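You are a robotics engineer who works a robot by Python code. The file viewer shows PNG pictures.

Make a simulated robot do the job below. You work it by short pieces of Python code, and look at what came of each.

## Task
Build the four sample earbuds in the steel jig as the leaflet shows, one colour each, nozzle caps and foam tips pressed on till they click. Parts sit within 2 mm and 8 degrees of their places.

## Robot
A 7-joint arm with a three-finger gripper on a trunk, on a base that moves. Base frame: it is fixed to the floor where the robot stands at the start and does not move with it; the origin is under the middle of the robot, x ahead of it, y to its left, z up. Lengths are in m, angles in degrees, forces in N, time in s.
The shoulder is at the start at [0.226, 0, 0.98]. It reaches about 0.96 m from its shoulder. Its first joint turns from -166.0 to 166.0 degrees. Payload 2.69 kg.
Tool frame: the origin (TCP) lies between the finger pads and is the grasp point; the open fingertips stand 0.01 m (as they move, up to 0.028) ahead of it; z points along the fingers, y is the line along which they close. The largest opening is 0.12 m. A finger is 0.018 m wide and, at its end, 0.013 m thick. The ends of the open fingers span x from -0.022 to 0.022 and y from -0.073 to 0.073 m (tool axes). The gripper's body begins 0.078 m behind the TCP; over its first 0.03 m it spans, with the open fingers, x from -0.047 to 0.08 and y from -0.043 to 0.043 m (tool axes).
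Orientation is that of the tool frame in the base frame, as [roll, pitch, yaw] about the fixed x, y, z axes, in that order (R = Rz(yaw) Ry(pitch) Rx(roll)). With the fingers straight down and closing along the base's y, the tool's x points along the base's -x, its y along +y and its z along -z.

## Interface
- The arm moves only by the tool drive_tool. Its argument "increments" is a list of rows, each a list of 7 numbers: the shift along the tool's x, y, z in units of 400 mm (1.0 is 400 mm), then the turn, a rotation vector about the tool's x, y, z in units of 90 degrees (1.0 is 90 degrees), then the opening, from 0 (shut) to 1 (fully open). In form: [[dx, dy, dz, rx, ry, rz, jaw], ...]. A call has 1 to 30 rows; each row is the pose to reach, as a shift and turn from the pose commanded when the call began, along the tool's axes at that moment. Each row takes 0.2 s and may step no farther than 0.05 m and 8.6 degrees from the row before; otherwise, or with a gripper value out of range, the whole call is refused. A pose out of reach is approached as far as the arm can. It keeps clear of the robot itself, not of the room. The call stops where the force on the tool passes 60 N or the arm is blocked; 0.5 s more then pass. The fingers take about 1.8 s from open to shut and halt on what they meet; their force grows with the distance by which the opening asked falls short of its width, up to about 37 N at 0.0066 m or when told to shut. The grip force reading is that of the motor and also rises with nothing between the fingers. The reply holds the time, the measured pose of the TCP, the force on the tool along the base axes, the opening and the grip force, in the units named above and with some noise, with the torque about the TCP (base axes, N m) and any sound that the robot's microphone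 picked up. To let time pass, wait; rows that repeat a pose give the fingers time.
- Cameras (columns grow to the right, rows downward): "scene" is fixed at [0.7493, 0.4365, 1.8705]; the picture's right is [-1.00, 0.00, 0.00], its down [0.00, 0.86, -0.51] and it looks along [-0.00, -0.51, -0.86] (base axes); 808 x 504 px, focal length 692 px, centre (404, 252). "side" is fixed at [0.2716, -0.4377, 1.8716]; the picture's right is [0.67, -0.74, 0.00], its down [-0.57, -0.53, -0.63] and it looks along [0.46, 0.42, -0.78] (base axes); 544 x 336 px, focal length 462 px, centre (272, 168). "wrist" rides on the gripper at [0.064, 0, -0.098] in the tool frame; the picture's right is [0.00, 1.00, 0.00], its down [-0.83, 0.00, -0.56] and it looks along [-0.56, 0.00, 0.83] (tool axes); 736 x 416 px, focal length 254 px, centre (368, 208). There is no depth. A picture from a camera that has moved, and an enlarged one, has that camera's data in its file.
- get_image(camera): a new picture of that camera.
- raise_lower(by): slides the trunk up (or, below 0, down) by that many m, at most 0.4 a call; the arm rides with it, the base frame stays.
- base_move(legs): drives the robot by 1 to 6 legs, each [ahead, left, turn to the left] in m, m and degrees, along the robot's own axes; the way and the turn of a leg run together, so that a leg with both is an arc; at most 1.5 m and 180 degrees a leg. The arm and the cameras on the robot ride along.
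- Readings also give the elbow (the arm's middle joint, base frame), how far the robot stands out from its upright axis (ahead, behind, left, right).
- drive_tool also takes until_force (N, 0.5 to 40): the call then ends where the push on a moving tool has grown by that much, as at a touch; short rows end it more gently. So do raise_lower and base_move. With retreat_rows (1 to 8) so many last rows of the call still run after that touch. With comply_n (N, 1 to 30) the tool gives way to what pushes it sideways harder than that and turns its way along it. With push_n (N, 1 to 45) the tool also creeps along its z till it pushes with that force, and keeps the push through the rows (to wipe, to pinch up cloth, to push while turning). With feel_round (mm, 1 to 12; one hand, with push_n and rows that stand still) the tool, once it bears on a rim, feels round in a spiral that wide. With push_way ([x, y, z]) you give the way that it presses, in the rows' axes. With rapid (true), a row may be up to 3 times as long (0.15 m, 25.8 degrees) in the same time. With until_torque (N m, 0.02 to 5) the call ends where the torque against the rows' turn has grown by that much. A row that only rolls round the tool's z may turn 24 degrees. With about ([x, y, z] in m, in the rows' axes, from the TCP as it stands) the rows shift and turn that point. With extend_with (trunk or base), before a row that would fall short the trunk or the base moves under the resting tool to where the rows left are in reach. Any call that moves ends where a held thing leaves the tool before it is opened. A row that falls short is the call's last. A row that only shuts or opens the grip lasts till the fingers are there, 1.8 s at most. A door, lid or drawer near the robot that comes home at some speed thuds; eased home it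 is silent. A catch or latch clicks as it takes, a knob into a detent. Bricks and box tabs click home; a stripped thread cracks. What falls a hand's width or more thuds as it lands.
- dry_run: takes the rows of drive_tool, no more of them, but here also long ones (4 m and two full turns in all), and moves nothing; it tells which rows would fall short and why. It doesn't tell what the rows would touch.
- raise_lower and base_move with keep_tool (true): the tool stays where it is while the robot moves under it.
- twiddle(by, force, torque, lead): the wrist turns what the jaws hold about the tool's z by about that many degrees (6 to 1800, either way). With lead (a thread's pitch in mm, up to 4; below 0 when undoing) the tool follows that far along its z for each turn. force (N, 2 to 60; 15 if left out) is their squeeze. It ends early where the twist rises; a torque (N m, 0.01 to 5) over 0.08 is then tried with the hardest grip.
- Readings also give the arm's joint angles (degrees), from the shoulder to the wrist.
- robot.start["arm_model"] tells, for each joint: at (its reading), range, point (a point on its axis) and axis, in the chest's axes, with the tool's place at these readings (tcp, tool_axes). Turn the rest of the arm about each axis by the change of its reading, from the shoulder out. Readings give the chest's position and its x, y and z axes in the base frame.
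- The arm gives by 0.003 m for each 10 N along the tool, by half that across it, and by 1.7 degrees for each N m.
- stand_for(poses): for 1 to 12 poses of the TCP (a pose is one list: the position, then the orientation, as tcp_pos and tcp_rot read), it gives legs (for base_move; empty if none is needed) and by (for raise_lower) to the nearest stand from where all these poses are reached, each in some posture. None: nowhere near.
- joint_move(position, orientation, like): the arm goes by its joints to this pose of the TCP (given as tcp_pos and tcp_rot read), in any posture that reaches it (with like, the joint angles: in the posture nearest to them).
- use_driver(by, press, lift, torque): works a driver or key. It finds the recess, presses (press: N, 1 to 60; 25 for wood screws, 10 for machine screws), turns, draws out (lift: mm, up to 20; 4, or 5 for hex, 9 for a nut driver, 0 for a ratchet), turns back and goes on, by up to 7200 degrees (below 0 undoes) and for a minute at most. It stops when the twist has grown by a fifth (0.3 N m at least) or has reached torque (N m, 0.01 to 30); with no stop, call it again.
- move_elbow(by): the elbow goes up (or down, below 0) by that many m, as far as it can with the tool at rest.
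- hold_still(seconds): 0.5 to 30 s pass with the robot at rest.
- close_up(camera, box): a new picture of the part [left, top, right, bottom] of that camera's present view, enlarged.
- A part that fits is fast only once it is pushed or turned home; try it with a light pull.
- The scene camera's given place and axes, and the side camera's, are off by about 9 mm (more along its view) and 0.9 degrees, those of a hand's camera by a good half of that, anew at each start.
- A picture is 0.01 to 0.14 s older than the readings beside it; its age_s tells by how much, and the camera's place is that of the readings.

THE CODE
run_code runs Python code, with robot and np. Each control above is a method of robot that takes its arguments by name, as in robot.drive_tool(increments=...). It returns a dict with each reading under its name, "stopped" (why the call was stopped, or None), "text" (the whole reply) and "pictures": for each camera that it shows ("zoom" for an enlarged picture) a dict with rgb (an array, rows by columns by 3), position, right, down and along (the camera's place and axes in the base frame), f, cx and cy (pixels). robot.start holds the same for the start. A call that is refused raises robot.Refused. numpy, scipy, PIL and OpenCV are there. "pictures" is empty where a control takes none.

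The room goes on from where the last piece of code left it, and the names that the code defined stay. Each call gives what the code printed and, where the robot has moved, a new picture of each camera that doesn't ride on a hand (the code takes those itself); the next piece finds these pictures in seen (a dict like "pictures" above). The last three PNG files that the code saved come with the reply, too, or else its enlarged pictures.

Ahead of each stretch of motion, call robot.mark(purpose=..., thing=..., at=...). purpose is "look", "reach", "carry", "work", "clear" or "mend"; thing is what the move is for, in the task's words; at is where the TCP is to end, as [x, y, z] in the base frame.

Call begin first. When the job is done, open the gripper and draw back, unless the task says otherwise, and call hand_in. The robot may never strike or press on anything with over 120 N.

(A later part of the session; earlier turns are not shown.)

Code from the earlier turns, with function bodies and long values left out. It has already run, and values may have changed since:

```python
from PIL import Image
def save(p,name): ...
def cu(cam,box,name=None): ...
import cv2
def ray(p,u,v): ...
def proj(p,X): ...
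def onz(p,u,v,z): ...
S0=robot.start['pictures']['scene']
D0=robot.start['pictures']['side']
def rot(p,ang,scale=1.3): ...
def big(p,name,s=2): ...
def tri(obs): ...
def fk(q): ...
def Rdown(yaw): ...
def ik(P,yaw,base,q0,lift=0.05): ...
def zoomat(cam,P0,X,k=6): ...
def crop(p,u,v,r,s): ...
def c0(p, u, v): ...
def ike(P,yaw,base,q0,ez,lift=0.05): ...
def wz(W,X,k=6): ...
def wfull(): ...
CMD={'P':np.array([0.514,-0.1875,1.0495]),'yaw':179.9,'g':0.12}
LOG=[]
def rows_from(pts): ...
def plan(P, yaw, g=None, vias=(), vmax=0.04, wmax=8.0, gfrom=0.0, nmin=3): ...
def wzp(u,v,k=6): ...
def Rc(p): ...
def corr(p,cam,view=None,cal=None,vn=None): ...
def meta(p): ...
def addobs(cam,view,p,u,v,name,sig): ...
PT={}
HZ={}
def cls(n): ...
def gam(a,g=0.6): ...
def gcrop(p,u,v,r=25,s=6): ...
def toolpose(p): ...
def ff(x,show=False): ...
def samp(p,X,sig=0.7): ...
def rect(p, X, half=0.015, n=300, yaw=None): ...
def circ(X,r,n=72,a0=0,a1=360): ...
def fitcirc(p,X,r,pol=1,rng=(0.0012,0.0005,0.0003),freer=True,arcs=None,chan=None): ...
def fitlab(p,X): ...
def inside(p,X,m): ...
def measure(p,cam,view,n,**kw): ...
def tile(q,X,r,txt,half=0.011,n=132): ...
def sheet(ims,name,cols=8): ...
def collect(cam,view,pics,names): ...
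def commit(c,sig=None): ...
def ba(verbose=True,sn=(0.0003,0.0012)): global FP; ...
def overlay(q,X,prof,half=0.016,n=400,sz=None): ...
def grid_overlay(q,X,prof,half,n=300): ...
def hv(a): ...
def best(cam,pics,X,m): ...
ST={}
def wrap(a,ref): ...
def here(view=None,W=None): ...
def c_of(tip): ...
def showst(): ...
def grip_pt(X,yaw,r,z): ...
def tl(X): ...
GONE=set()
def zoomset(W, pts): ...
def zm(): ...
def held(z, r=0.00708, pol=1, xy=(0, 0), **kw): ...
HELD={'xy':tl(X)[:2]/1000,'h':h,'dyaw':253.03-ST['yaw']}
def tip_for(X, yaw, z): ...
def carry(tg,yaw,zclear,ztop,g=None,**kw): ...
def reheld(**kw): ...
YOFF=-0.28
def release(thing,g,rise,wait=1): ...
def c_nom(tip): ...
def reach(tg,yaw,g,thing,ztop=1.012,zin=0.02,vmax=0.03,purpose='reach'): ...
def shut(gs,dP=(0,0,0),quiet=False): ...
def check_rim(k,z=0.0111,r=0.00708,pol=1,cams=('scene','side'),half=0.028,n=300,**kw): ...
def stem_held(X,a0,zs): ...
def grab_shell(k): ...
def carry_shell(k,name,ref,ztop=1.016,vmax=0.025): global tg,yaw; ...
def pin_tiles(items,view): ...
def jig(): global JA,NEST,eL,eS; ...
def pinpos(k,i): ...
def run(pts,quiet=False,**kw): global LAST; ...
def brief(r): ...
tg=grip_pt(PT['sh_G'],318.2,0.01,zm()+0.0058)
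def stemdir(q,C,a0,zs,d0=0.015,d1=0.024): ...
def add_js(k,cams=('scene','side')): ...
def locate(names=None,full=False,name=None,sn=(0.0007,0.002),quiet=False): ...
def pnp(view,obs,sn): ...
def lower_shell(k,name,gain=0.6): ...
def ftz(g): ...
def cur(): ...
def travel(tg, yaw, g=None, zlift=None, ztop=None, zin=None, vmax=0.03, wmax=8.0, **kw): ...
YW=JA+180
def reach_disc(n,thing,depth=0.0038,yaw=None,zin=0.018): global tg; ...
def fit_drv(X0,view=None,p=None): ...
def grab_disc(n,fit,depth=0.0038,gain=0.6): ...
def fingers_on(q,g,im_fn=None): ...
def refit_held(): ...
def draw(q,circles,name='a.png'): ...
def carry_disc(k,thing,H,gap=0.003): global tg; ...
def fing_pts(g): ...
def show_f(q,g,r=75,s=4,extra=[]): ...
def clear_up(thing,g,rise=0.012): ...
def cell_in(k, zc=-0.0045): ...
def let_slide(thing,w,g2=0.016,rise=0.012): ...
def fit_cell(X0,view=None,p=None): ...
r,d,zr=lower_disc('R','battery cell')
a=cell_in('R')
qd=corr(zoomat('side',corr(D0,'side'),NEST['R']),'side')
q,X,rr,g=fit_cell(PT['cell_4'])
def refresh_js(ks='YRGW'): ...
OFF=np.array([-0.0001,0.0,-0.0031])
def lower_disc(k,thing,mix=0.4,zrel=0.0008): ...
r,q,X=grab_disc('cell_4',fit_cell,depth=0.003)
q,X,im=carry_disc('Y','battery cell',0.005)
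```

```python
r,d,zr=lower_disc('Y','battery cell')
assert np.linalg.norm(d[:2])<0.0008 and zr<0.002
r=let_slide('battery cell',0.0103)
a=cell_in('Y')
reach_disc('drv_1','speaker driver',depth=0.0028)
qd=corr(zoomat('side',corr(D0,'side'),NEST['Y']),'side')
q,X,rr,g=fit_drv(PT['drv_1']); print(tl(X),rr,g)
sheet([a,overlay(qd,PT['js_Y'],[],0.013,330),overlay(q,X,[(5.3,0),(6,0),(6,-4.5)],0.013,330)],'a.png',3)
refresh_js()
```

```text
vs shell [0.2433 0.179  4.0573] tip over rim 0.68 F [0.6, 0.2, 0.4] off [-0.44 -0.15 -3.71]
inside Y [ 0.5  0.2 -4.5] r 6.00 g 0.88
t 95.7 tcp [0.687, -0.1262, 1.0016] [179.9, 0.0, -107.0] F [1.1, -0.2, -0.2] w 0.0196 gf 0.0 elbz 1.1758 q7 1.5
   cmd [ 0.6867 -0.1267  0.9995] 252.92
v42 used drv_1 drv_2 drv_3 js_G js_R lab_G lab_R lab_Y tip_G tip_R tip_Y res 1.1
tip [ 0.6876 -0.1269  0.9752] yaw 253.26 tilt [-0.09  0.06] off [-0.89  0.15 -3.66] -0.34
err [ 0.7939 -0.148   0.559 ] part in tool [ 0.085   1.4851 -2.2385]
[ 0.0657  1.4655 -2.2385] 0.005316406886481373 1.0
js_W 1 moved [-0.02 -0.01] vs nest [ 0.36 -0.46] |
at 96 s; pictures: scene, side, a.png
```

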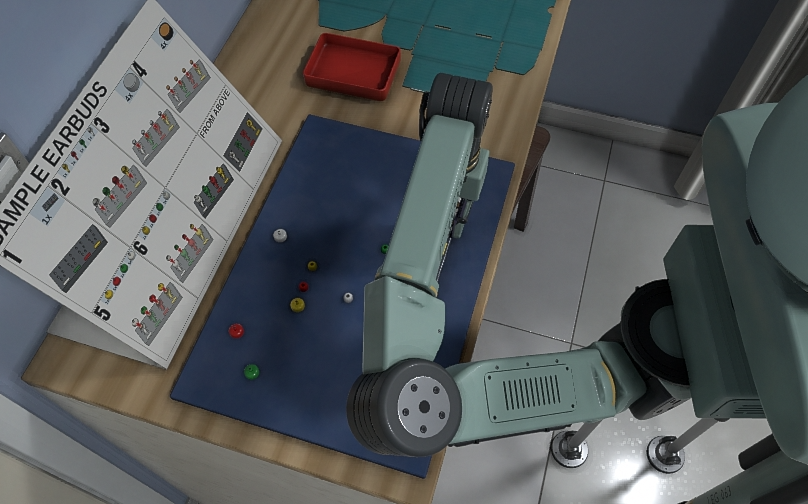

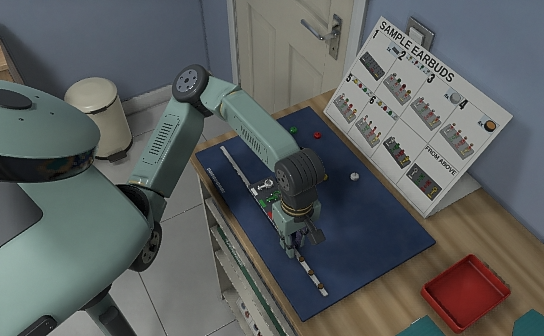

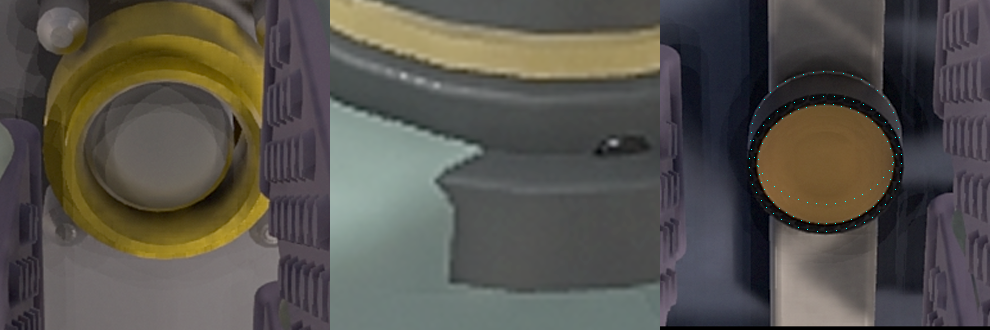

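```python
def near_rim(k,q,span=55,upd=True):
    J=PT['js_'+k]; y=ST['yaw']
    X,rr,g=fitcirc(q,J,0.00709,0,rng=(0.0006,0.0003,0.0002),freer=False,arcs=[(y-span,y+span)])
    print('rim arc',((X-J)*1000).round(2),'g %.2f'%g)
    if upd and g>0.75: PT['js_'+k]=X
    return X
def carry_disc(k,thing,H,gap=0.0025):
    global tg
    J=PT['js_'+k]; yaw=CMD['yaw']-YOFF
    tg=tip_for(J,yaw,J[2]+gap+H-HELD['h'])
    robot.mark(purpose='carry',thing=thing,at=list(map(float,tg+[0,0,0.024])))
    r=travel(tg,yaw,zlift=1.0,ztop=1.012,zin=0.008)
    locate(names=[n for n in PT if n!='js_'+k]); q,X=refit_held(); near_rim(k,q); J=PT['js_'+k]; print('vs shell',(X-J)*1000,'err',(ST['tip']-tg)*1000)
    return q,X,draw(q,[(J,0.0071,(0,255,255)),(X,0.006,(255,255,0))])
r,q,X=grab_disc('drv_1',fit_drv,depth=0.0028)
assert 0.0093<r['grip_width']<0.0112
q,X,im=carry_disc('Y','speaker driver',0.0045)
```

```text
seen [ 0.0687  1.4635 -2.2385] g 1.0
t 97.0 tcp [0.685, -0.1267, 1.0012] [179.9, 0.0, -107.0] F [1.2, 0.5, 0.1] w 0.0109 gf 19.5 elbz 1.1758 q7 1.3
   | mean force: [-0.14, 0.14, -0.01]
   cmd [ 0.6862 -0.1266  0.9991] 252.92
held [-0.3257  0.6722 -2.5822] r 5.31 g 0.94 moved [-0.1235  0.2397  0.    ]
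t 99.0 tcp [0.7382, -0.089, 1.0266] [179.9, 0.0, -107.0] F [0.1, -0.6, 0.1] w 0.0109 gf 19.6 elbz 1.1625 q7 11.0
   cmd [ 0.7372 -0.0891  1.0236] 252.92
v44 used lab_Y tip_G tip_R tip_Y js_R js_W js_G res 1.2
tip [ 0.7382 -0.0889  0.9999] yaw 253.24 tilt [-0.09  0.01] off [-1.09 -0.18 -4.33] -0.33
held [-0.3118  0.6918 -2.5834] r 5.32 g 0.97
rim arc [-0.08 -0.11  0.  ] g 0.92
vs shell [1.0466 0.2796 8.2298] err [0.9878 0.1772 1.2289]
at 99 s; pictures: scene, side, a.png
```

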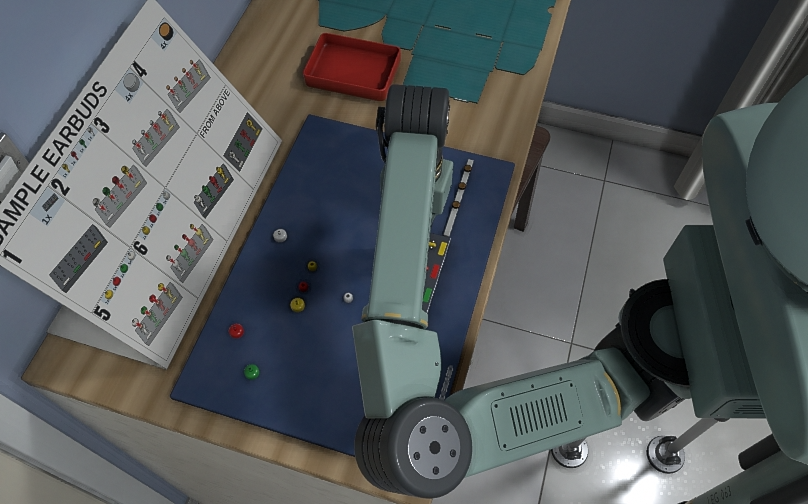

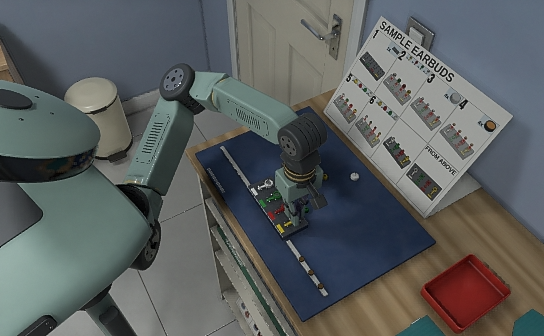

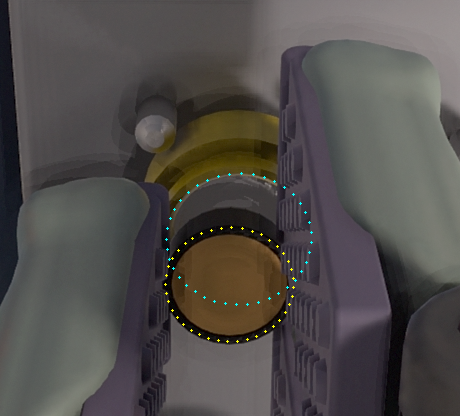

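```python
OFF=np.array([-0.0004,0.0,-0.0036])
r,d,zr=lower_disc('Y','speaker driver',mix=0.5)
q,X=refit_held()
draw(q,[(PT['js_Y'],0.0071,(0,255,255))])
```

```text
vs shell [-0.2188  0.084   3.3133] tip over rim 0.73 F [0.6, -0.4, -0.6] off [-0.52 -0.17 -4.26]
held [-0.3206  0.6886 -2.5834] r 5.32 g 0.97
at 100 s; pictures: scene, side, a.png
```

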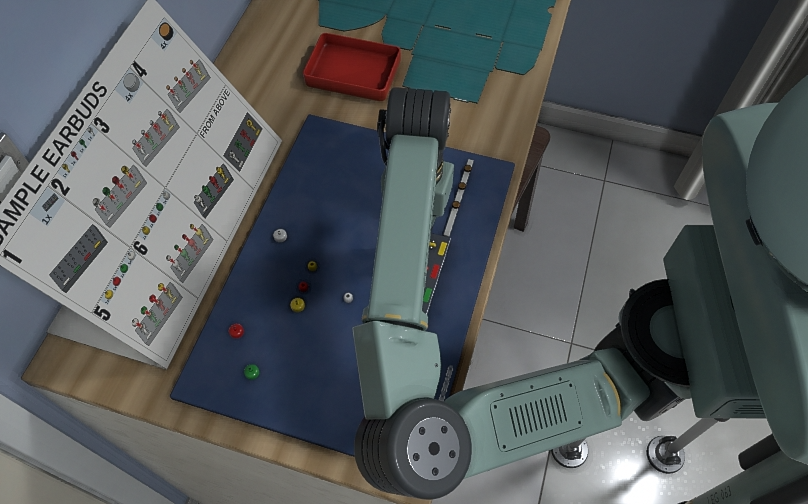

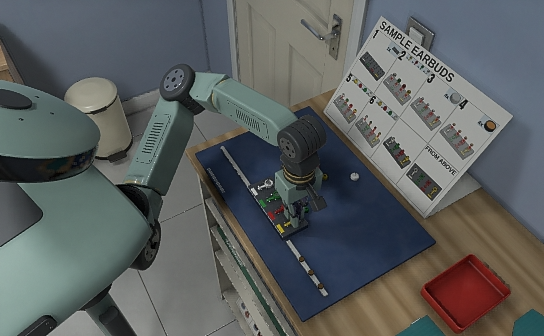

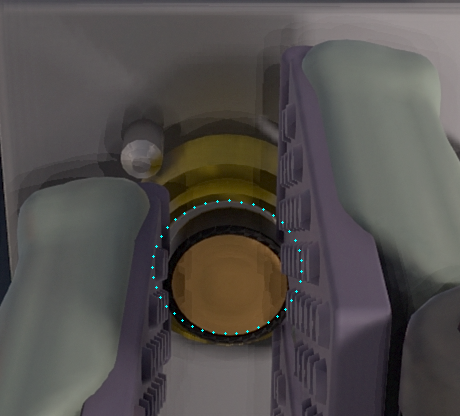

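```python
def drv_in(k):
    locate(names=[n for n in PT if n!='js_'+k],quiet=True); J=PT['js_'+k]; q=corr(wzp(*proj(corr(ST['W'],'wrist',ST['view']),J)),'wrist',ST['view'])
    X,rr,g=fitcirc(q,J,0.0053,-1,rng=(0.0012,0.0005,0.0003),chan=(1,0,-0.7))
    X2,r2,g2=fitcirc(q,J,0.00709,1,rng=(0.0006,0.0003))
    print('driver in',k,((X-J)*1000).round(2),'r %.2f g %.2f'%(rr*1000,g),'rim',((X2-J)*1000).round(2),'r %.2f g %.2f'%(r2*1000,g2))
    if g2>0.75 and abs(r2-0.00709)<0.00013: PT['js_'+k]=X2
    return overlay(q,J,[],0.013,330)
r=let_slide('speaker driver',0.0109)
a=drv_in('Y')
reach_disc('drv_2','speaker driver',depth=0.0028)
qd=corr(zoomat('side',corr(D0,'side'),NEST['Y']),'side')
q,X,rr,g=fit_drv(PT['drv_2']); print(tl(X),rr,g)
sheet([a,overlay(qd,PT['js_Y'],[],0.013,330),overlay(q,X,[(5.3,0),(6.2,0),(6.2,-4.5)],0.013,330)],'a.png',3)
```

```text
driver in Y [-0.07  0.21  0.  ] r 5.37 g 1.00 rim [-0.11  0.16  0.  ] r 7.15 g 1.00
t 103.8 tcp [0.6768, -0.1601, 1.0004] [-179.7, -0.1, -106.9] F [-0.2, -0.3, 0.0] w 0.0208 gf 0.0 elbz 1.1849 q7 -1.1
   cmd [ 0.6762 -0.1603  0.999 ] 252.92
v47 used drv_2 drv_3 drv_4 js_R lab_R lab_Y tip_Y res 0.4
tip [ 0.6766 -0.1609  0.9743] yaw 253.30 tilt [ 0.12 -0.16] off [-0.45  0.63 -3.25] -0.38
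err [ 0.0531 -0.6275 -0.3514] part in tool [-0.5803  0.9004 -3.1553]
[-0.6102  0.8931 -3.1553] 0.005316006468555457 0.9888888888888889
at 104 s; pictures: scene, side, a.png
```

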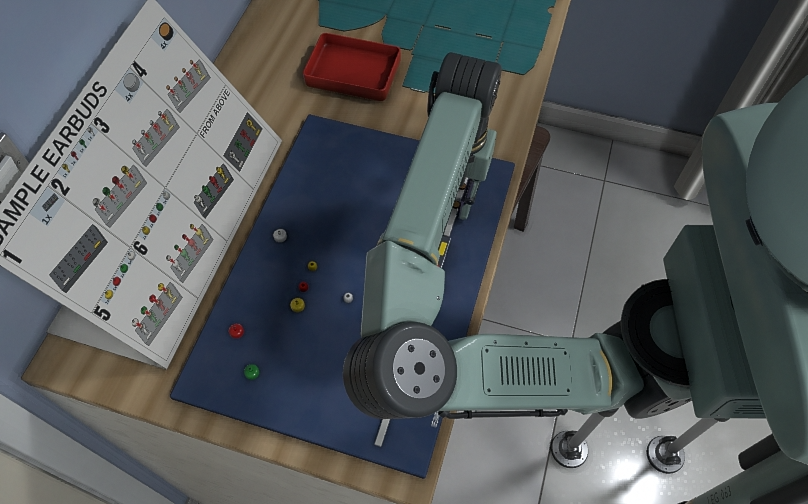

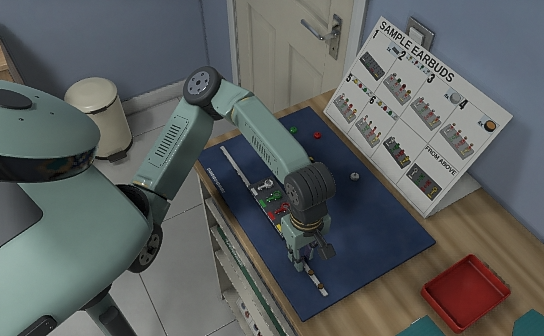

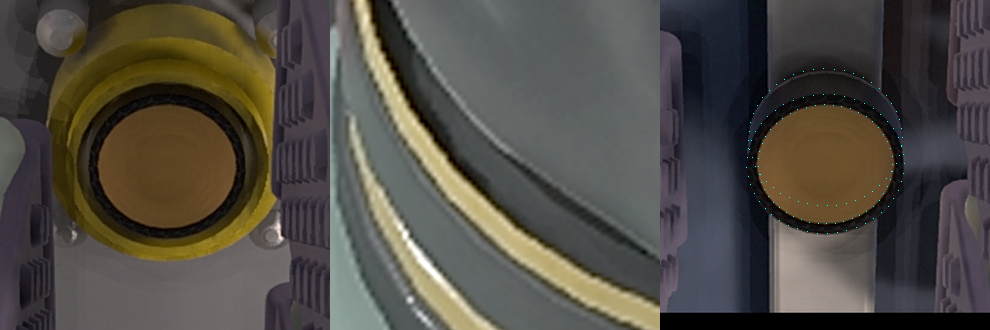

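```python
r,q,X=grab_disc('drv_2',fit_drv,depth=0.0028)
assert 0.0100<r['grip_width']<0.0115
q,X,im=carry_disc('R','speaker driver',0.0045)
assert np.linalg.norm((X-PT['js_R'])[:2])<0.0018
r,d,zr=lower_disc('R','speaker driver',mix=0.45)
q,X=refit_held(); im2=draw(q,[(PT['js_R'],0.0071,(0,255,255))],None)
sheet([im,im2],'a.png',2)
```

```text
seen [-0.6098  0.8927 -3.1553] g 1.0
t 105.2 tcp [0.6759, -0.1598, 1.0008] [-179.7, -0.1, -106.9] F [0.6, 0.7, -0.5] w 0.0109 gf 12.8 elbz 1.188 q7 -1.1
   | mean force: [-0.03, -0.05, -0.22]
   cmd [ 0.6762 -0.1599  0.9993] 252.92
held [-0.1779  0.7401 -3.2976] r 5.30 g 0.93 moved [0.0831 0.7124 0.    ]
t 107.8 tcp [0.749, -0.0498, 1.0243] [-180.0, 0.1, -107.0] F [0.5, 0.3, 0.2] w 0.0109 gf 11.9 elbz 1.1684 q7 16.5
   cmd [ 0.7479 -0.05    1.0224] 252.92
v49 used cap_Y lab_Y tip_G tip_R tip_W tip_Y js_Y js_W js_G res 0.7
tip [ 0.749  -0.0501  0.9972] yaw 253.21 tilt [0.05 0.09] off [-1.05  0.05 -2.8 ] -0.29
held [-0.1695  0.7263 -3.2951] r 5.32 g 0.97
rim arc [ 0.02 -0.06  0.  ] g 0.89
vs shell [ 0.6323 -0.0157  6.2026] err [ 0.6486 -0.0542 -0.7974]
vs shell [-0.3611 -0.014   5.0546] tip over rim 1.76 F [-0.3, 0.3, 0.5] off [-0.33  0.03 -3.76]
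held [-0.1729  0.7307 -3.2951] r 5.32 g 0.97
at 109 s; pictures: scene, side, a.png
```

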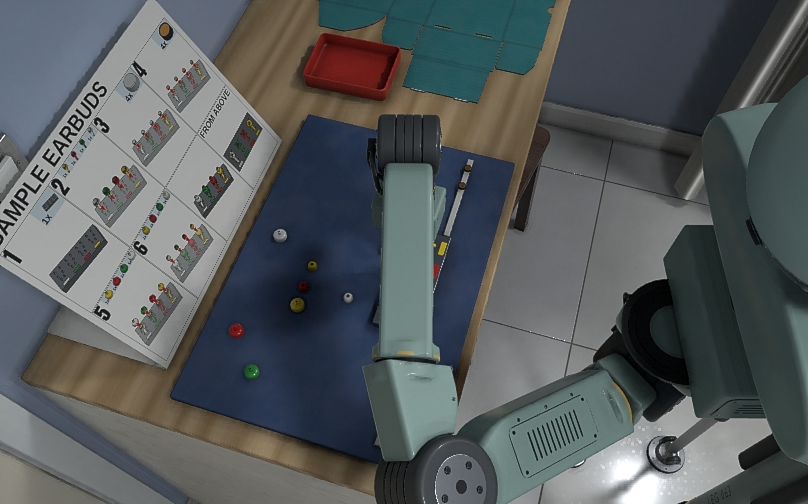

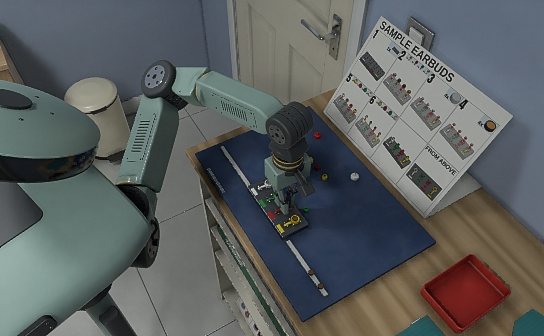

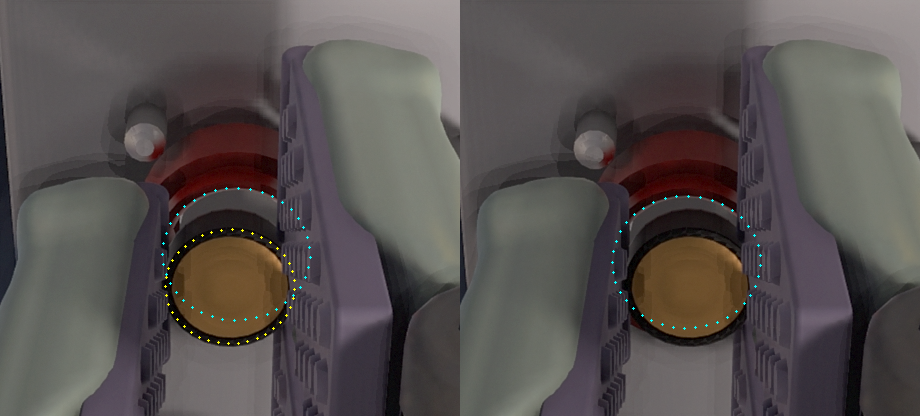

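```python
def lower_disc(k,thing,mix=0.4,zrel=0.0007):
    J=PT['js_'+k]; t=tip_for(J,ST['yaw'],J[2]+zrel); P=CMD['P'].copy()
    d=t-ST['tip']; d[:2]+=(1-mix)*(OFF-ST['off'])[:2]; d[2]+=0.7*(-0.0039-ST['off'][2])
    robot.mark(purpose='carry',thing=thing,at=list(map(float,t+[0,0,0.028])))
    r=run([(P+[d[0],d[1],d[2]*f],CMD['yaw'],CMD['g']) for f in (0.3,0.7,0.93,1.0)],until_force=4,quiet=True)
    locate(names=[n for n in PT if n!='js_'+k],quiet=True); X=ST['tip']+ST['R']@[HELD['xy'][0],HELD['xy'][1],-HELD['h']]
    print('vs shell',(X-J)*1000,'tip over rim %.2f'%((ST['tip'][2]-J[2])*1000),'F',r['ft_force'],'off',(ST['off']*1000).round(2))
    return r,X-J,ST['tip'][2]-J[2]
def let_slide(thing,w,g2=0.016,rise=0.012,dz=0.0):
    P=CMD['P']+[0,0,dz]; y=CMD['yaw']; g=max(w+0.0009,CMD['g']+0.0032)
    robot.mark(purpose='clear',thing=thing,at=list(map(float,P+[0,0,rise]-OFF)))
    return run(([(P,y,CMD['g'])] if dz else [])+[(P,y,g),(P,y,g),(P+[0,0,rise*0.25],y,g),(P+[0,0,rise*0.65],y,g),(P+[0,0,rise],y,g2)],quiet=True)
r=let_slide('speaker driver',0.0109,dz=-0.0012)
a=drv_in('R'); Image.fromarray(a).save('b.png')
reach_disc('drv_3','speaker driver',depth=0.0026)
q,X,rr,g=fit_drv(PT['drv_3']); print(tl(X),rr,g)
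refresh_js()
```

```text
driver in R [0.51 0.48 0.  ] r 5.37 g 1.00 rim [0.01 0.09 0.  ] r 7.16 g 0.98
t 113.2 tcp [0.6656, -0.1945, 1.0003] [-180.0, 0.1, -107.0] F [0.1, -0.2, -0.1] w 0.0203 gf 0.1 elbz 1.1828 q7 -4.0
   cmd [ 0.6656 -0.1956  0.9992] 252.92
v52 used drv_3 drv_4 js_Y lab_R lab_Y res 0.4
tip [ 0.6662 -0.1949  0.9742] yaw 253.25 tilt [0.07 0.07] off [-0.54 -0.75 -2.96] -0.33
err [ 0.1396  0.7455 -0.6416] part in tool [ 0.7484  0.5946 -3.2433]
[ 0.7227  0.577  -3.2433] 0.0053188873475878825 1.0
js_Y 1 moved [-0.05  0.03] vs nest [ 0.34 -0.13] | js_R 1 moved [ 0.04 -0.03] vs nest [0.07 0.42] | js_G 1 moved [-0.   -0.04] vs nest [ 0.3  -0.52] | js_W 1 moved [ 0.   -0.02] vs nest [ 0.37 -0.48] |
at 113 s; pictures: scene, side, b.png
```

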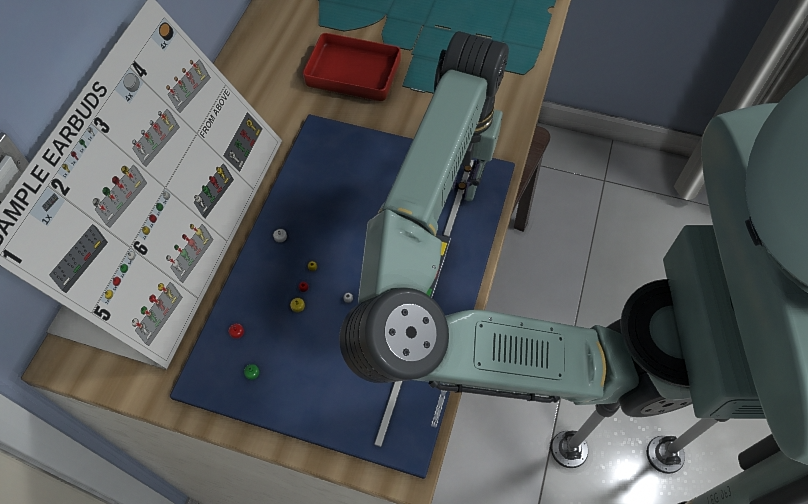

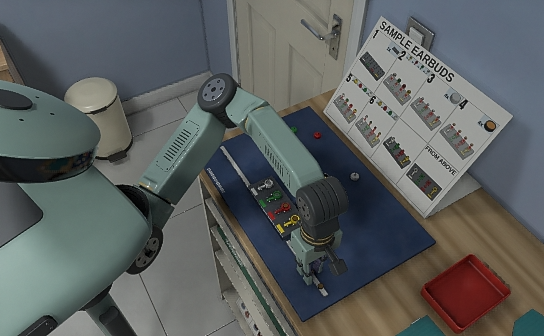

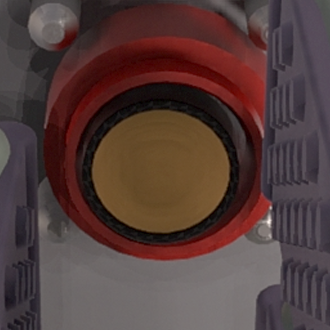

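```python
r,q,X=grab_disc('drv_3',fit_drv,depth=0.0026)
assert 0.0100<r['grip_width']<0.0115
q,X,im=carry_disc('G','speaker driver',0.0045,gap=0.003)
assert np.linalg.norm((X-PT['js_G'])[:2])<0.0018
r,d,zr=lower_disc('G','speaker driver',mix=0.35)
q,X=refit_held(); im2=draw(q,[(PT['js_G'],0.0071,(0,255,255))],None)
sheet([im,im2],'a.png',2)
```

```text
seen [ 0.7229  0.5787 -3.2433] g 1.0
t 114.6 tcp [0.6665, -0.1953, 1.0009] [-179.9, 0.0, -107.0] F [0.1, -0.2, 0.5] w 0.0108 gf 17.4 elbz 1.1837 q7 -4.0
   | mean force: [0.16, 0.1, 0.28]
   cmd [ 0.6656 -0.196   0.9997] 252.92
held [-0.2049  0.7595 -2.7843] r 5.29 g 0.93 moved [-0.0045 -0.2105  0.    ]
t 117.6 tcp [0.7597, -0.0125, 1.0254] [-179.9, 0.0, -107.0] F [-0.5, 0.8, 0.8] w 0.0108 gf 17.7 elbz 1.1637 q7 21.8
   cmd [ 0.7598 -0.0127  1.0235] 252.92
v54 used cap_G cap_R cap_Y lab_R tip_G tip_R tip_W tip_Y js_R js_W res 0.8
tip [ 0.7605 -0.0129  0.9985] yaw 253.25 tilt [0.05 0.05] off [-0.67  0.17 -3.  ] -0.34
held [-0.2033  0.7309 -2.7839] r 5.30 g 0.97
rim arc [-0.06 -0.13  0.  ] g 0.97
vs shell [ 0.3485 -0.0508  6.8985] err [ 0.2651 -0.1702 -0.6012]
vs shell [-1.2363 -1.0235  3.6014] tip over rim 0.82 F [0.2, -0.7, -0.3] off [ 0.74  1.08 -3.75]
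held [-0.5841  0.5187 -2.7831] r 5.31 g 0.97
at 119 s; pictures: scene, side, a.png
```

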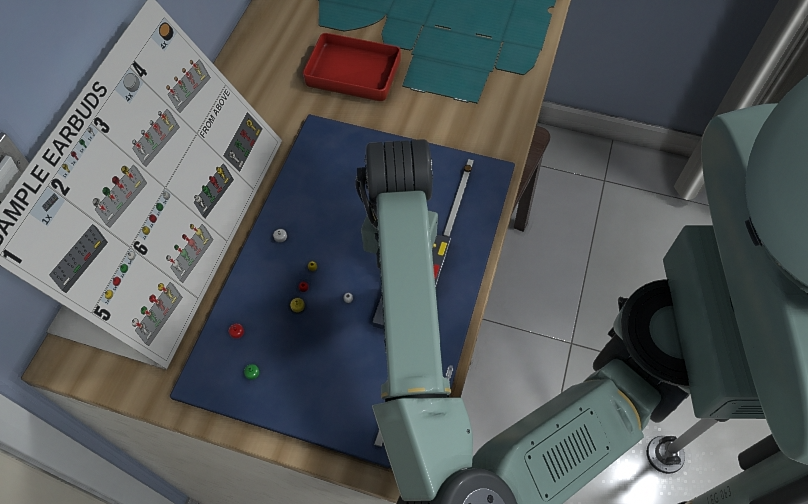

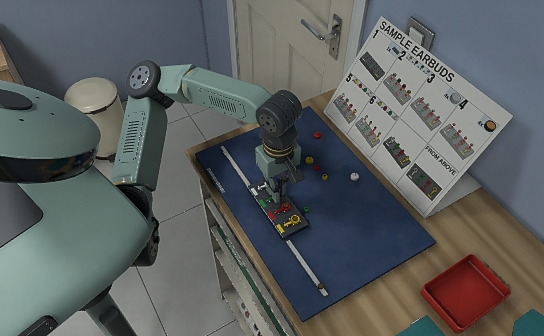

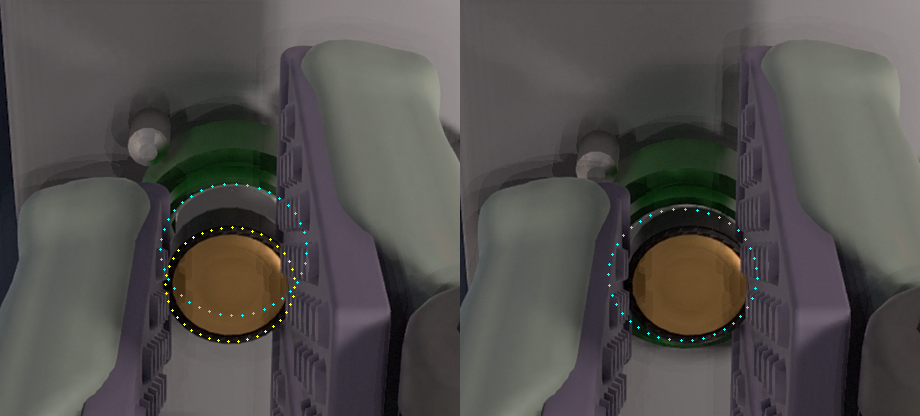

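```python
print(LAST['text'])
print(LOG[-2][2]['text'])
near_rim('G',q,upd=False)
J=PT['js_G']; y=ST['yaw']
X2,r2,g2=fitcirc(q,J,0.00809,0,rng=(0.0009,0.0004,0.0002),freer=False,arcs=[(y-40,y+40),(y+150,y+210)]); print((X2-J)*1000,g2,'driver vs rim',(X-X2)*1000)
im=overlay(q,X,[],0.014,640); Image.fromarray(gam(im.astype(float),0.75)).save('a.png')
```

```text
t: 118.9
tcp_pos: [0.759, -0.0135, 1.0225]
tcp_rot: [-179.9, 0.0, -107.0]
ft_force: [0.2, -0.7, -0.3]
ft_torque: [0.04, -0.01, -0.02]
grip_width: 0.0108
grip_force: 17.2
joint angles: [-44.1, 108.7, 61.8, 121.2, 58.9, 102.6, 21.4]
elbow: [0.7001, 0.3316, 1.1583]
joints allow a turn about the tool's z of: [150.0, -200.0]
trunk travel left (down, up): [-0.608, 0.005]
robot x, y, heading: [0.2133, 0.1183, 0.0]
stands out: [0.595, 0.306, 0.306, 0.306]
chest position: [0.3381, 0.1203, 1.0306]
chest axes: [[1.0, -0.0022, 0.0], [0.0022, 1.0, -0.0001], [0.0, 0.0001, 1.0]]
t: 117.6
tcp_pos: [0.7597, -0.0125, 1.0254]
tcp_rot: [-179.9, 0.0, -107.0]
ft_force: [-0.5, 0.8, 0.8]
ft_torque: [0.0, 0.01, -0.01]
grip_width: 0.0108
grip_force: 17.7
joint angles: [-44.1, 108.8, 61.5, 120.7, 58.7, 102.9, 21.8]
elbow: [0.7015, 0.3303, 1.1637]
joints allow a turn about the tool's z of: [150.0, -200.0]
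trunk travel left (down, up): [-0.608, 0.005]
robot x, y, heading: [0.2133, 0.1183, 0.0]
stands out: [0.596, 0.306, 0.306, 0.306]
chest position: [0.3381, 0.1203, 1.0306]
chest axes: [[1.0, -0.0023, 0.0], [0.0023, 1.0, 0.0], [0.0, 0.0, 1.0]]
rim arc [-0.45 -0.39  0.  ] g 0.92
[-0.2721  0.6405  0.    ] 0.8723404255319149 driver vs rim [-0.6514 -1.3604  3.6014]
at 119 s; pictures: a.png
```

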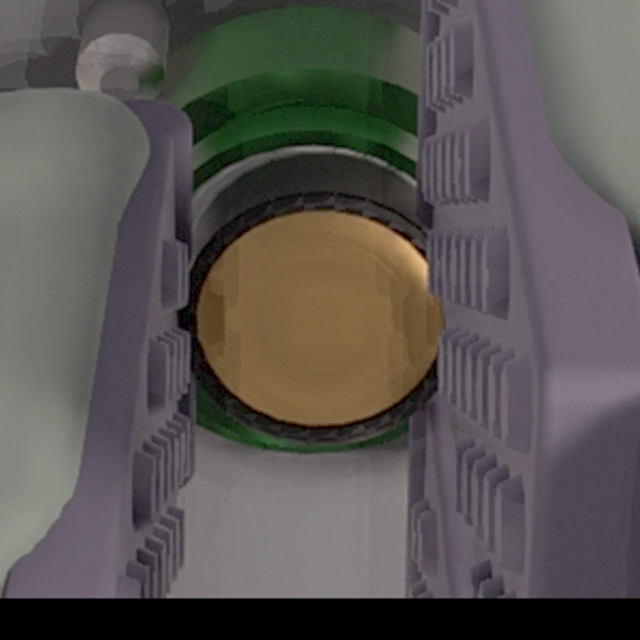

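```python
PT['js_G']=PT['js_G']+[-0.0004,-0.00035,0]
r=let_slide('speaker driver',0.0109)
a=drv_in('G'); Image.fromarray(a).save('b.png'); showst()
```

```text
driver in G [0.11 0.75 0.  ] r 5.36 g 1.00 rim [0.1  0.17 0.  ] r 7.15 g 0.99
tip [ 0.7593 -0.0124  1.0067] yaw 253.21 tilt [0.05 0.08] off [ 0.31 -0.4  -3.31] -0.29
at 121 s; pictures: scene, side, b.png
```

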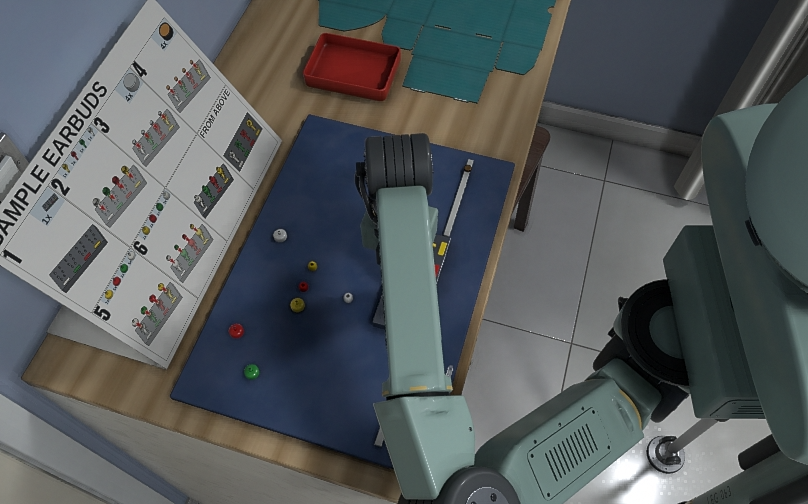

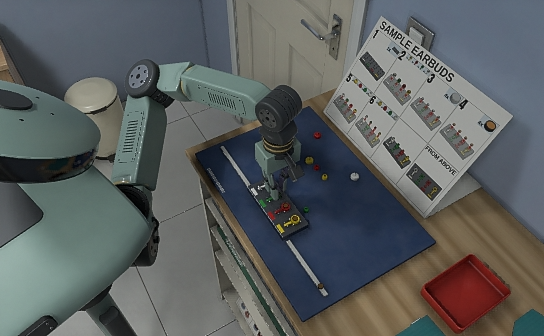

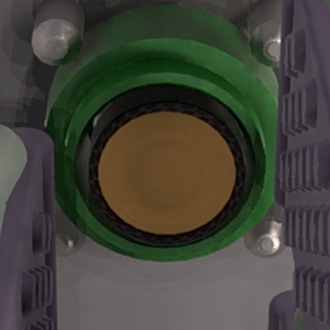

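```python
OFF=np.array([-0.0003,0.0001,-0.0033])
reach_disc('drv_4','speaker driver',depth=0.0026)
refresh_js()
def side_drv(ks):
    ims=[]
    for k in ks:
        J=PT['js_'+k]
        for cam,P0 in (('side',D0),('scene',S0)):
            q=corr(zoomat(cam,corr(P0,cam),NEST[k]),cam); X,rr,g=fitcirc(q,J,0.0053,-1,rng=(0.0012,0.0005,0.0003),chan=(1,0,-0.7))
            if g>0.7 and abs(rr-0.0053)<0.0002: print(k,cam,((X-J)*1000).round(2),'r %.2f'%(rr*1000)); ims.append(overlay(q,J,[],0.013,240))
    return ims
ims=side_drv('YRG'); sheet(ims,'a.png',len(ims))
```

```text
t 123.9 tcp [0.6535, -0.2307, 1.0025] [-180.0, 0.1, -106.9] F [0.4, 0.1, 0.4] w 0.0204 gf 0.0 elbz 1.1715 q7 -7.4
   cmd [ 0.6554 -0.23    0.9995] 252.92
v57 used drv_4 lab_Y res 0.4
tip [ 0.6551 -0.2298  0.9745] yaw 253.35 tilt [0.   0.24] off [ 0.21 -0.14 -2.96] -0.43
err [-0.5138  0.2426 -0.3415] part in tool [ 0.0715  0.1199 -2.9417]
js_Y 1 moved [ 0.03 -0.01] vs nest [ 0.36 -0.14] | js_R 1 moved [ 0.02 -0.01] vs nest [0.08 0.41] | js_G 1 moved [ 0.02 -0.03] vs nest [-0.04 -0.86] | js_W 1 moved [0.01 0.02] vs nest [ 0.38 -0.46] | 
Y side [ 0.31 -0.04  0.  ] r 5.31
R side [0.72 0.37 0.  ] r 5.25
G side [0.29 0.63 0.  ] r 5.36
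at 124 s; pictures: scene, side, a.png
```

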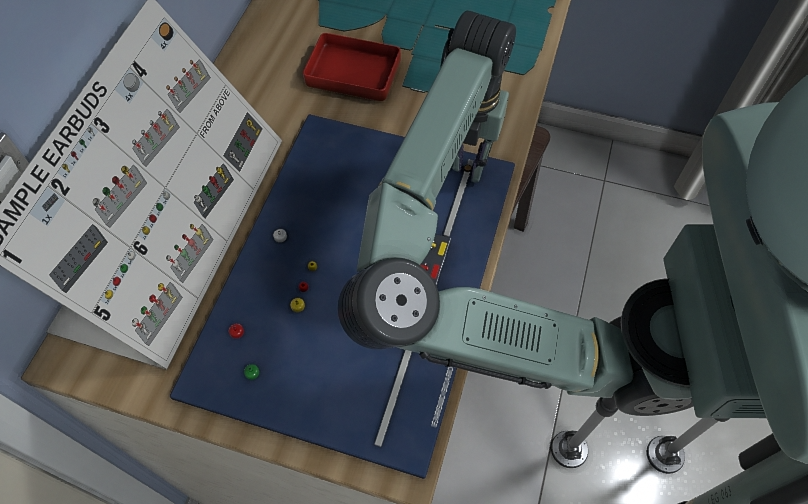

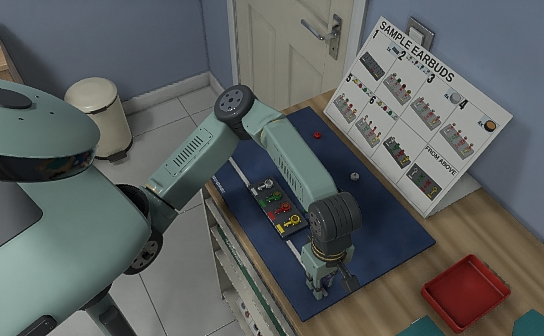

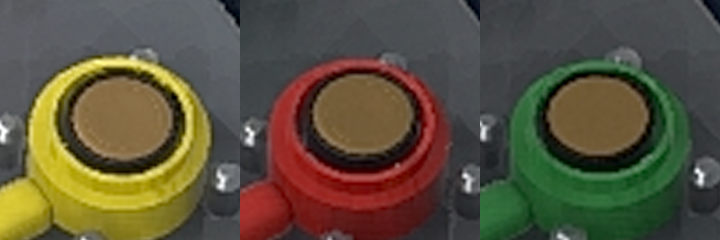

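```python
r,q,X=grab_disc('drv_4',fit_drv,depth=0.0026)
assert 0.0100<r['grip_width']<0.0115
q,X,im=carry_disc('W','speaker driver',0.0045,gap=0.003)
assert np.linalg.norm((X-PT['js_W'])[:2])<0.0018
r,d,zr=lower_disc('W','speaker driver',mix=0.25)
q,X=refit_held(); im2=draw(q,[(PT['js_W'],0.0071,(0,255,255))],None)
sheet([im,im2],'a.png',2)
```

```text
seen [ 0.0261  0.1161 -2.9415] g 1.0
t 125.1 tcp [0.6566, -0.229, 1.0033] [-180.0, 0.1, -106.9] F [0.1, 1.0, 0.3] w 0.0109 gf 19.6 elbz 1.1715 q7 -7.2
   | mean force: [-0.21, 0.09, 0.08]
   cmd [ 0.6557 -0.2301  0.9998] 252.92
v58 used lab_Y res 0.2
tip [ 0.6558 -0.2302  0.9758] yaw 253.28 tilt [0.01 0.12] off [-0.14  0.17 -4.07] -0.37
held [-0.698   0.7471 -1.5859] r 5.33 g 0.83 moved [0.2788 0.4555 0.    ]
t 128.6 tcp [0.7705, 0.0259, 1.027] [-180.0, 0.1, -106.9] F [0.1, 0.1, 0.0] w 0.0105 gf 19.1 elbz 1.1674 q7 28.7
   cmd [0.7714 0.0253 1.0249] 252.92
v59 used cap_G cap_R cap_Y lab_G tip_R tip_W tip_Y js_G res 0.8
tip [0.7716 0.0253 1.0003] yaw 253.34 tilt [0.02 0.11] off [-0.17 -0.06 -3.41] -0.42
held [-0.4884  0.8563 -1.5881] r 5.34 g 0.96
rim arc [-0.12  0.13  0.  ] g 0.73
vs shell [-0.2966 -0.013   7.615 ] err [-0.1291  0.1607  0.1135]
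vs shell [-0.1159  0.1448  2.2435] tip over rim 0.65 F [-0.6, 0.5, 0.3] off [-0.15 -0.09 -3.71]
held [-0.4931  0.8572 -1.5877] r 5.34 g 0.94
at 130 s; pictures: scene, side, a.png
```

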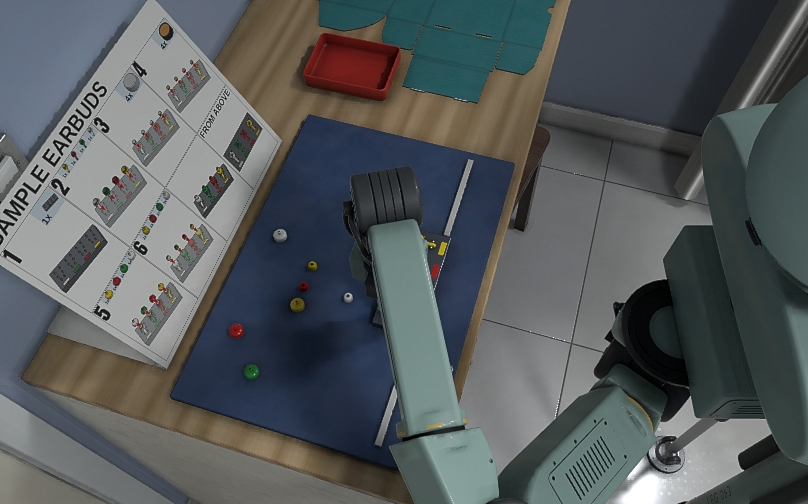

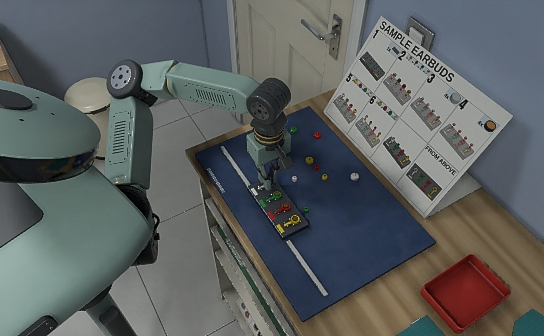

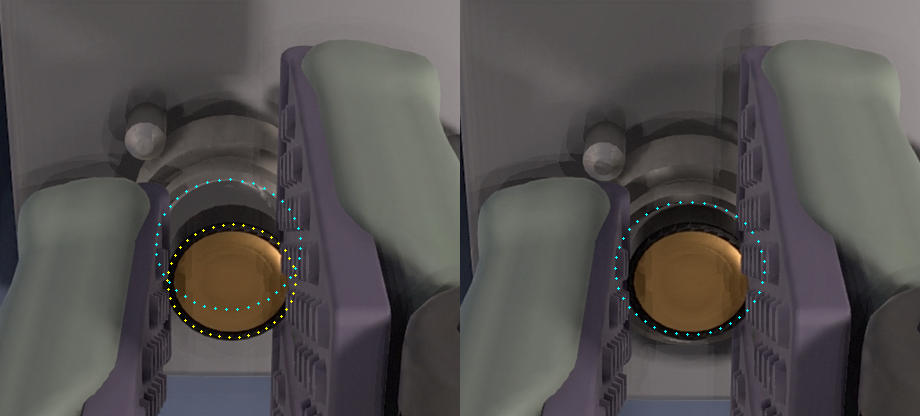

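```python
r=let_slide('speaker driver',0.0107)
a=drv_in('W')
def fit_cap(X0,view=None,p=None):
    q=corr(p or wzp(368,180),'wrist',view or ST['view']); best=None
    for dx in (0,-0.0008,0.0008):
        for dy in (0,-0.0008,0.0008):
            X,rr,g=fitcirc(q,np.asarray(X0)+[dx,dy,0],0.0015,0,rng=(0.0006,0.0003,0.0002),freer=False)
            if best is None or g>best[2]+0.03: best=(X,rr,g)
        if best[2]>0.93: break
    return (q,)+best
def reach_cap(k,thing,yaw=None):
    global tg
    n='cap_'+k; yaw=yaw or YW
    tg=grip_pt(PT[n],yaw,0.0102,zm()+0.0033)
    robot.mark(purpose='reach',thing=thing,at=list(map(float,tg+[0,0,0.028])))
    r=travel(tg,yaw,0.031,ztop=1.016,zin=0.022)
    locate(); print('err',(ST['tip']-tg)*1000,'part in tool',tl(PT[n]),'tip over mat %.2f'%((ST['tip'][2]-zm())*1000))
    q,X,rr,g=fit_cap(PT[n]); print(tl(X),g); return overlay(q,X-[0,0,0.007],[(1.5,7),(2.3,7),(10.2,-8.5),(10.2,-3)],0.016,330)
OFF=np.array([-0.0003,0.0001,-0.0032])
b=reach_cap('Y','yellow nozzle cap')
refresh_js(); ims=side_drv('YRGW')
sheet([a,b],'a.png',2); sheet(ims,'b.png',4)
```

```text
driver in W [ 0.31 -0.06  0.  ] r 5.37 g 1.00 rim [ 0.01 -0.01  0.  ] r 7.15 g 1.00
t 133.7 tcp [0.9075, 0.0094, 0.9965] [179.9, 0.0, -107.1] F [0.2, -0.5, -0.2] w 0.0312 gf 0.1 elbz 1.1438 q7 43.3
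   cmd [0.9078 0.0097 0.9949] 252.92
v62 used cap_G cap_Y js_W tip_R tip_W tip_Y res 0.3
tip [0.9078 0.0106 0.9703] yaw 253.12 tilt [-0.03 -0.01] off [ 0.01 -0.89 -3.4 ] -0.20
err [-0.3143  0.987   0.2005] part in tool [  0.8566  -0.2146 -11.9535] tip over mat 3.50
[  0.8871  -0.187  -11.9535] 1.0
js_Y 2 moved [ 0.   -0.01] vs nest [ 0.37 -0.15] | js_R 2 moved [-0.04  0.02] vs nest [0.05 0.43] | js_G 2 moved [-0.02  0.08] vs nest [-0.06 -0.79] | js_W 2 moved [-0.02  0.02] vs nest [ 0.36 -0.45] | 
Y side [ 0.25 -0.02  0.  ] r 5.30
Y scene [-0.12 -0.74  0.  ] r 5.31
R side [0.67 0.32 0.  ] r 5.22
R scene [ 0.35 -0.34  0.  ] r 5.31
G scene [-0.12 -0.08  0.  ] r 5.34
W side [ 0.59 -0.05  0.  ] r 5.31
W scene [ 0.22 -0.73  0.  ] r 5.33
at 134 s; pictures: scene, side, a.png, b.png
```

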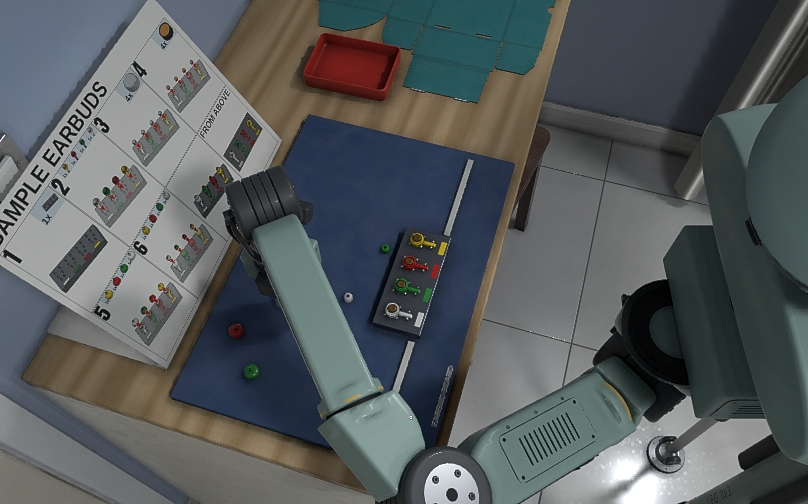

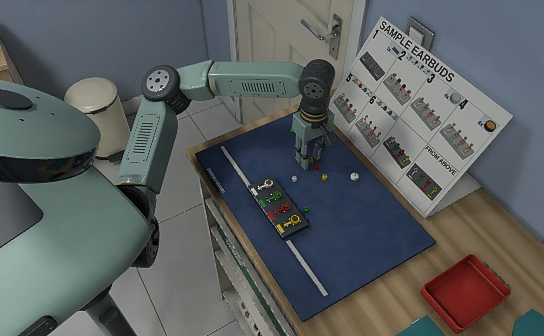

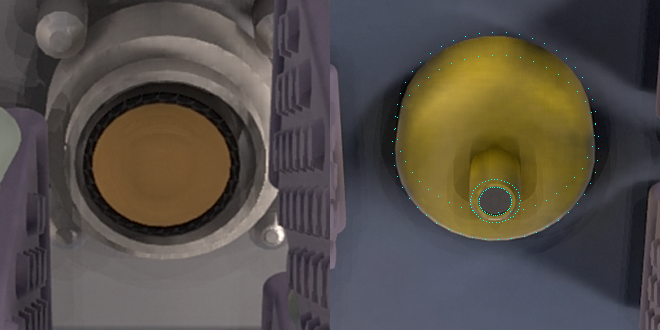

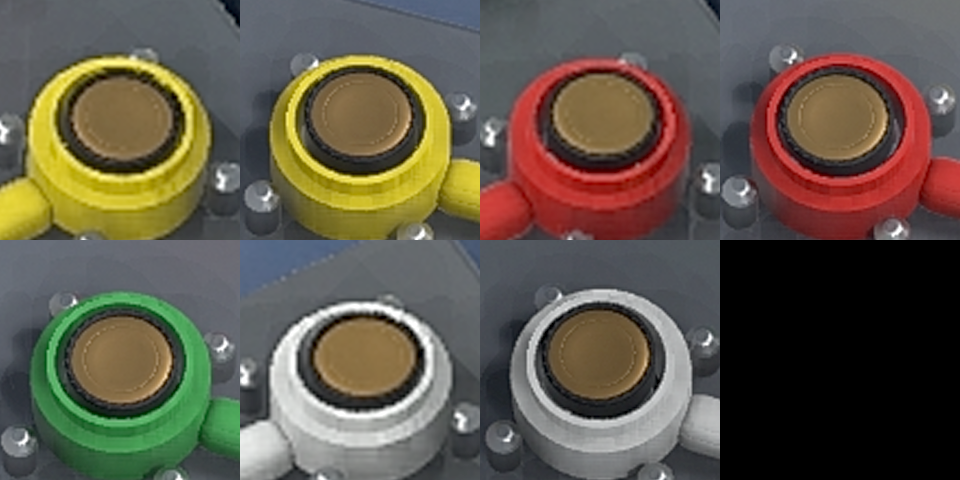

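```python
HCAP=HZ['cap']-zm(); print(HCAP)
def grab_cap(k):
    n='cap_'+k; q,X,rr,g=fit_cap(PT[n])
    t=grip_pt(X,ST['yaw'],0.01,zm()+0.0032); d=(t-ST['tip'])*[0.5,0.5,0.5]
    r=shut([0.027,0.022,0.013,0.013],dP=d)
    GONE.add(n); locate(quiet=True)
    HELD.update(h=PT[n][2]-ST['tip'][2],fit=fit_cap)
    q,X2,rr,g=fit_cap(np.r_[(ST['tip']+0.0004*hv(ST['yaw']-90))[:2],PT[n][2]]); HELD['xy']=tl(X2)[:2]/1000
    print('held',tl(X2),'g %.2f'%g,'moved',(X2-X)*1000); return r,q,X2
def lip_fit(k,q,span=50):
    J=PT['js_'+k]; y=ST['yaw']
    X,rr,g=fitcirc(q,J-[0,0,0.0105],0.0099,0,rng=(0.0006,0.0003,0.0002),freer=False,arcs=[(y-span,y+span)])
    return X,g
def carry_cap(k,thing,gap=0.0035):
    global tg
    J=PT['js_'+k]; yaw=CMD['yaw']-YOFF
    tg=tip_for(J,yaw,J[2]+gap+HCAP-HELD['h'])
    robot.mark(purpose='carry',thing=thing,at=list(map(float,tg+[0,0,0.021])))
    r=travel(tg,yaw,zlift=0.995,ztop=1.022,zin=0.01)
    locate(names=[n for n in PT if n!='js_'+k]); q,X=refit_held(); print('vs shell',(X-J-[0,0,HCAP])*1000,'err',(ST['tip']-tg)*1000)
    return q,X,draw(q,[(J,0.0081,(0,255,255)),(J-[0,0,0.004],0.0099,(0,255,255)),(X,0.0023,(255,0,0)),(X-[0,0,HCAP],0.0099,(255,0,0))])
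r,q,X=grab_cap('Y')
assert 0.018<r['grip_width']<0.0205
q,X,im=carry_cap('Y','yellow nozzle cap')
```

```text
0.0154540809320034
t 135.7 tcp [0.9076, 0.0089, 0.9964] [179.9, 0.0, -107.1] F [0.4, -0.7, -0.6] w 0.0187 gf 22.2 elbz 1.146 q7 43.3
   | mean force: [0.1, 0.07, 0.13]
   cmd [0.9079 0.0092 0.9947] 252.92
held [ -0.1293  -0.4634 -12.0856] g 0.78 moved [0.6335 0.3929 0.    ]
t 138.6 tcp [0.7359, -0.0879, 1.0275] [179.9, 0.0, -107.2] F [0.6, -0.2, 0.2] w 0.0187 gf 21.9 elbz 1.1813 q7 12.9
   cmd [ 0.7357 -0.0884  1.0259] 252.92
v64 used cap_W tip_G tip_R tip_Y js_R js_W js_G res 0.5
tip [ 0.7356 -0.0883  1.0013] yaw 253.08 tilt [-0.12  0.02] off [ 0.1  -0.06 -3.34] -0.16
held [  0.188   -0.6404 -12.0855] r 1.50 g 0.82
vs shell [-0.2971 -0.1966  3.6364] err [-0.3989  0.1635  0.1374]
at 139 s; pictures: scene, side, a.png
```

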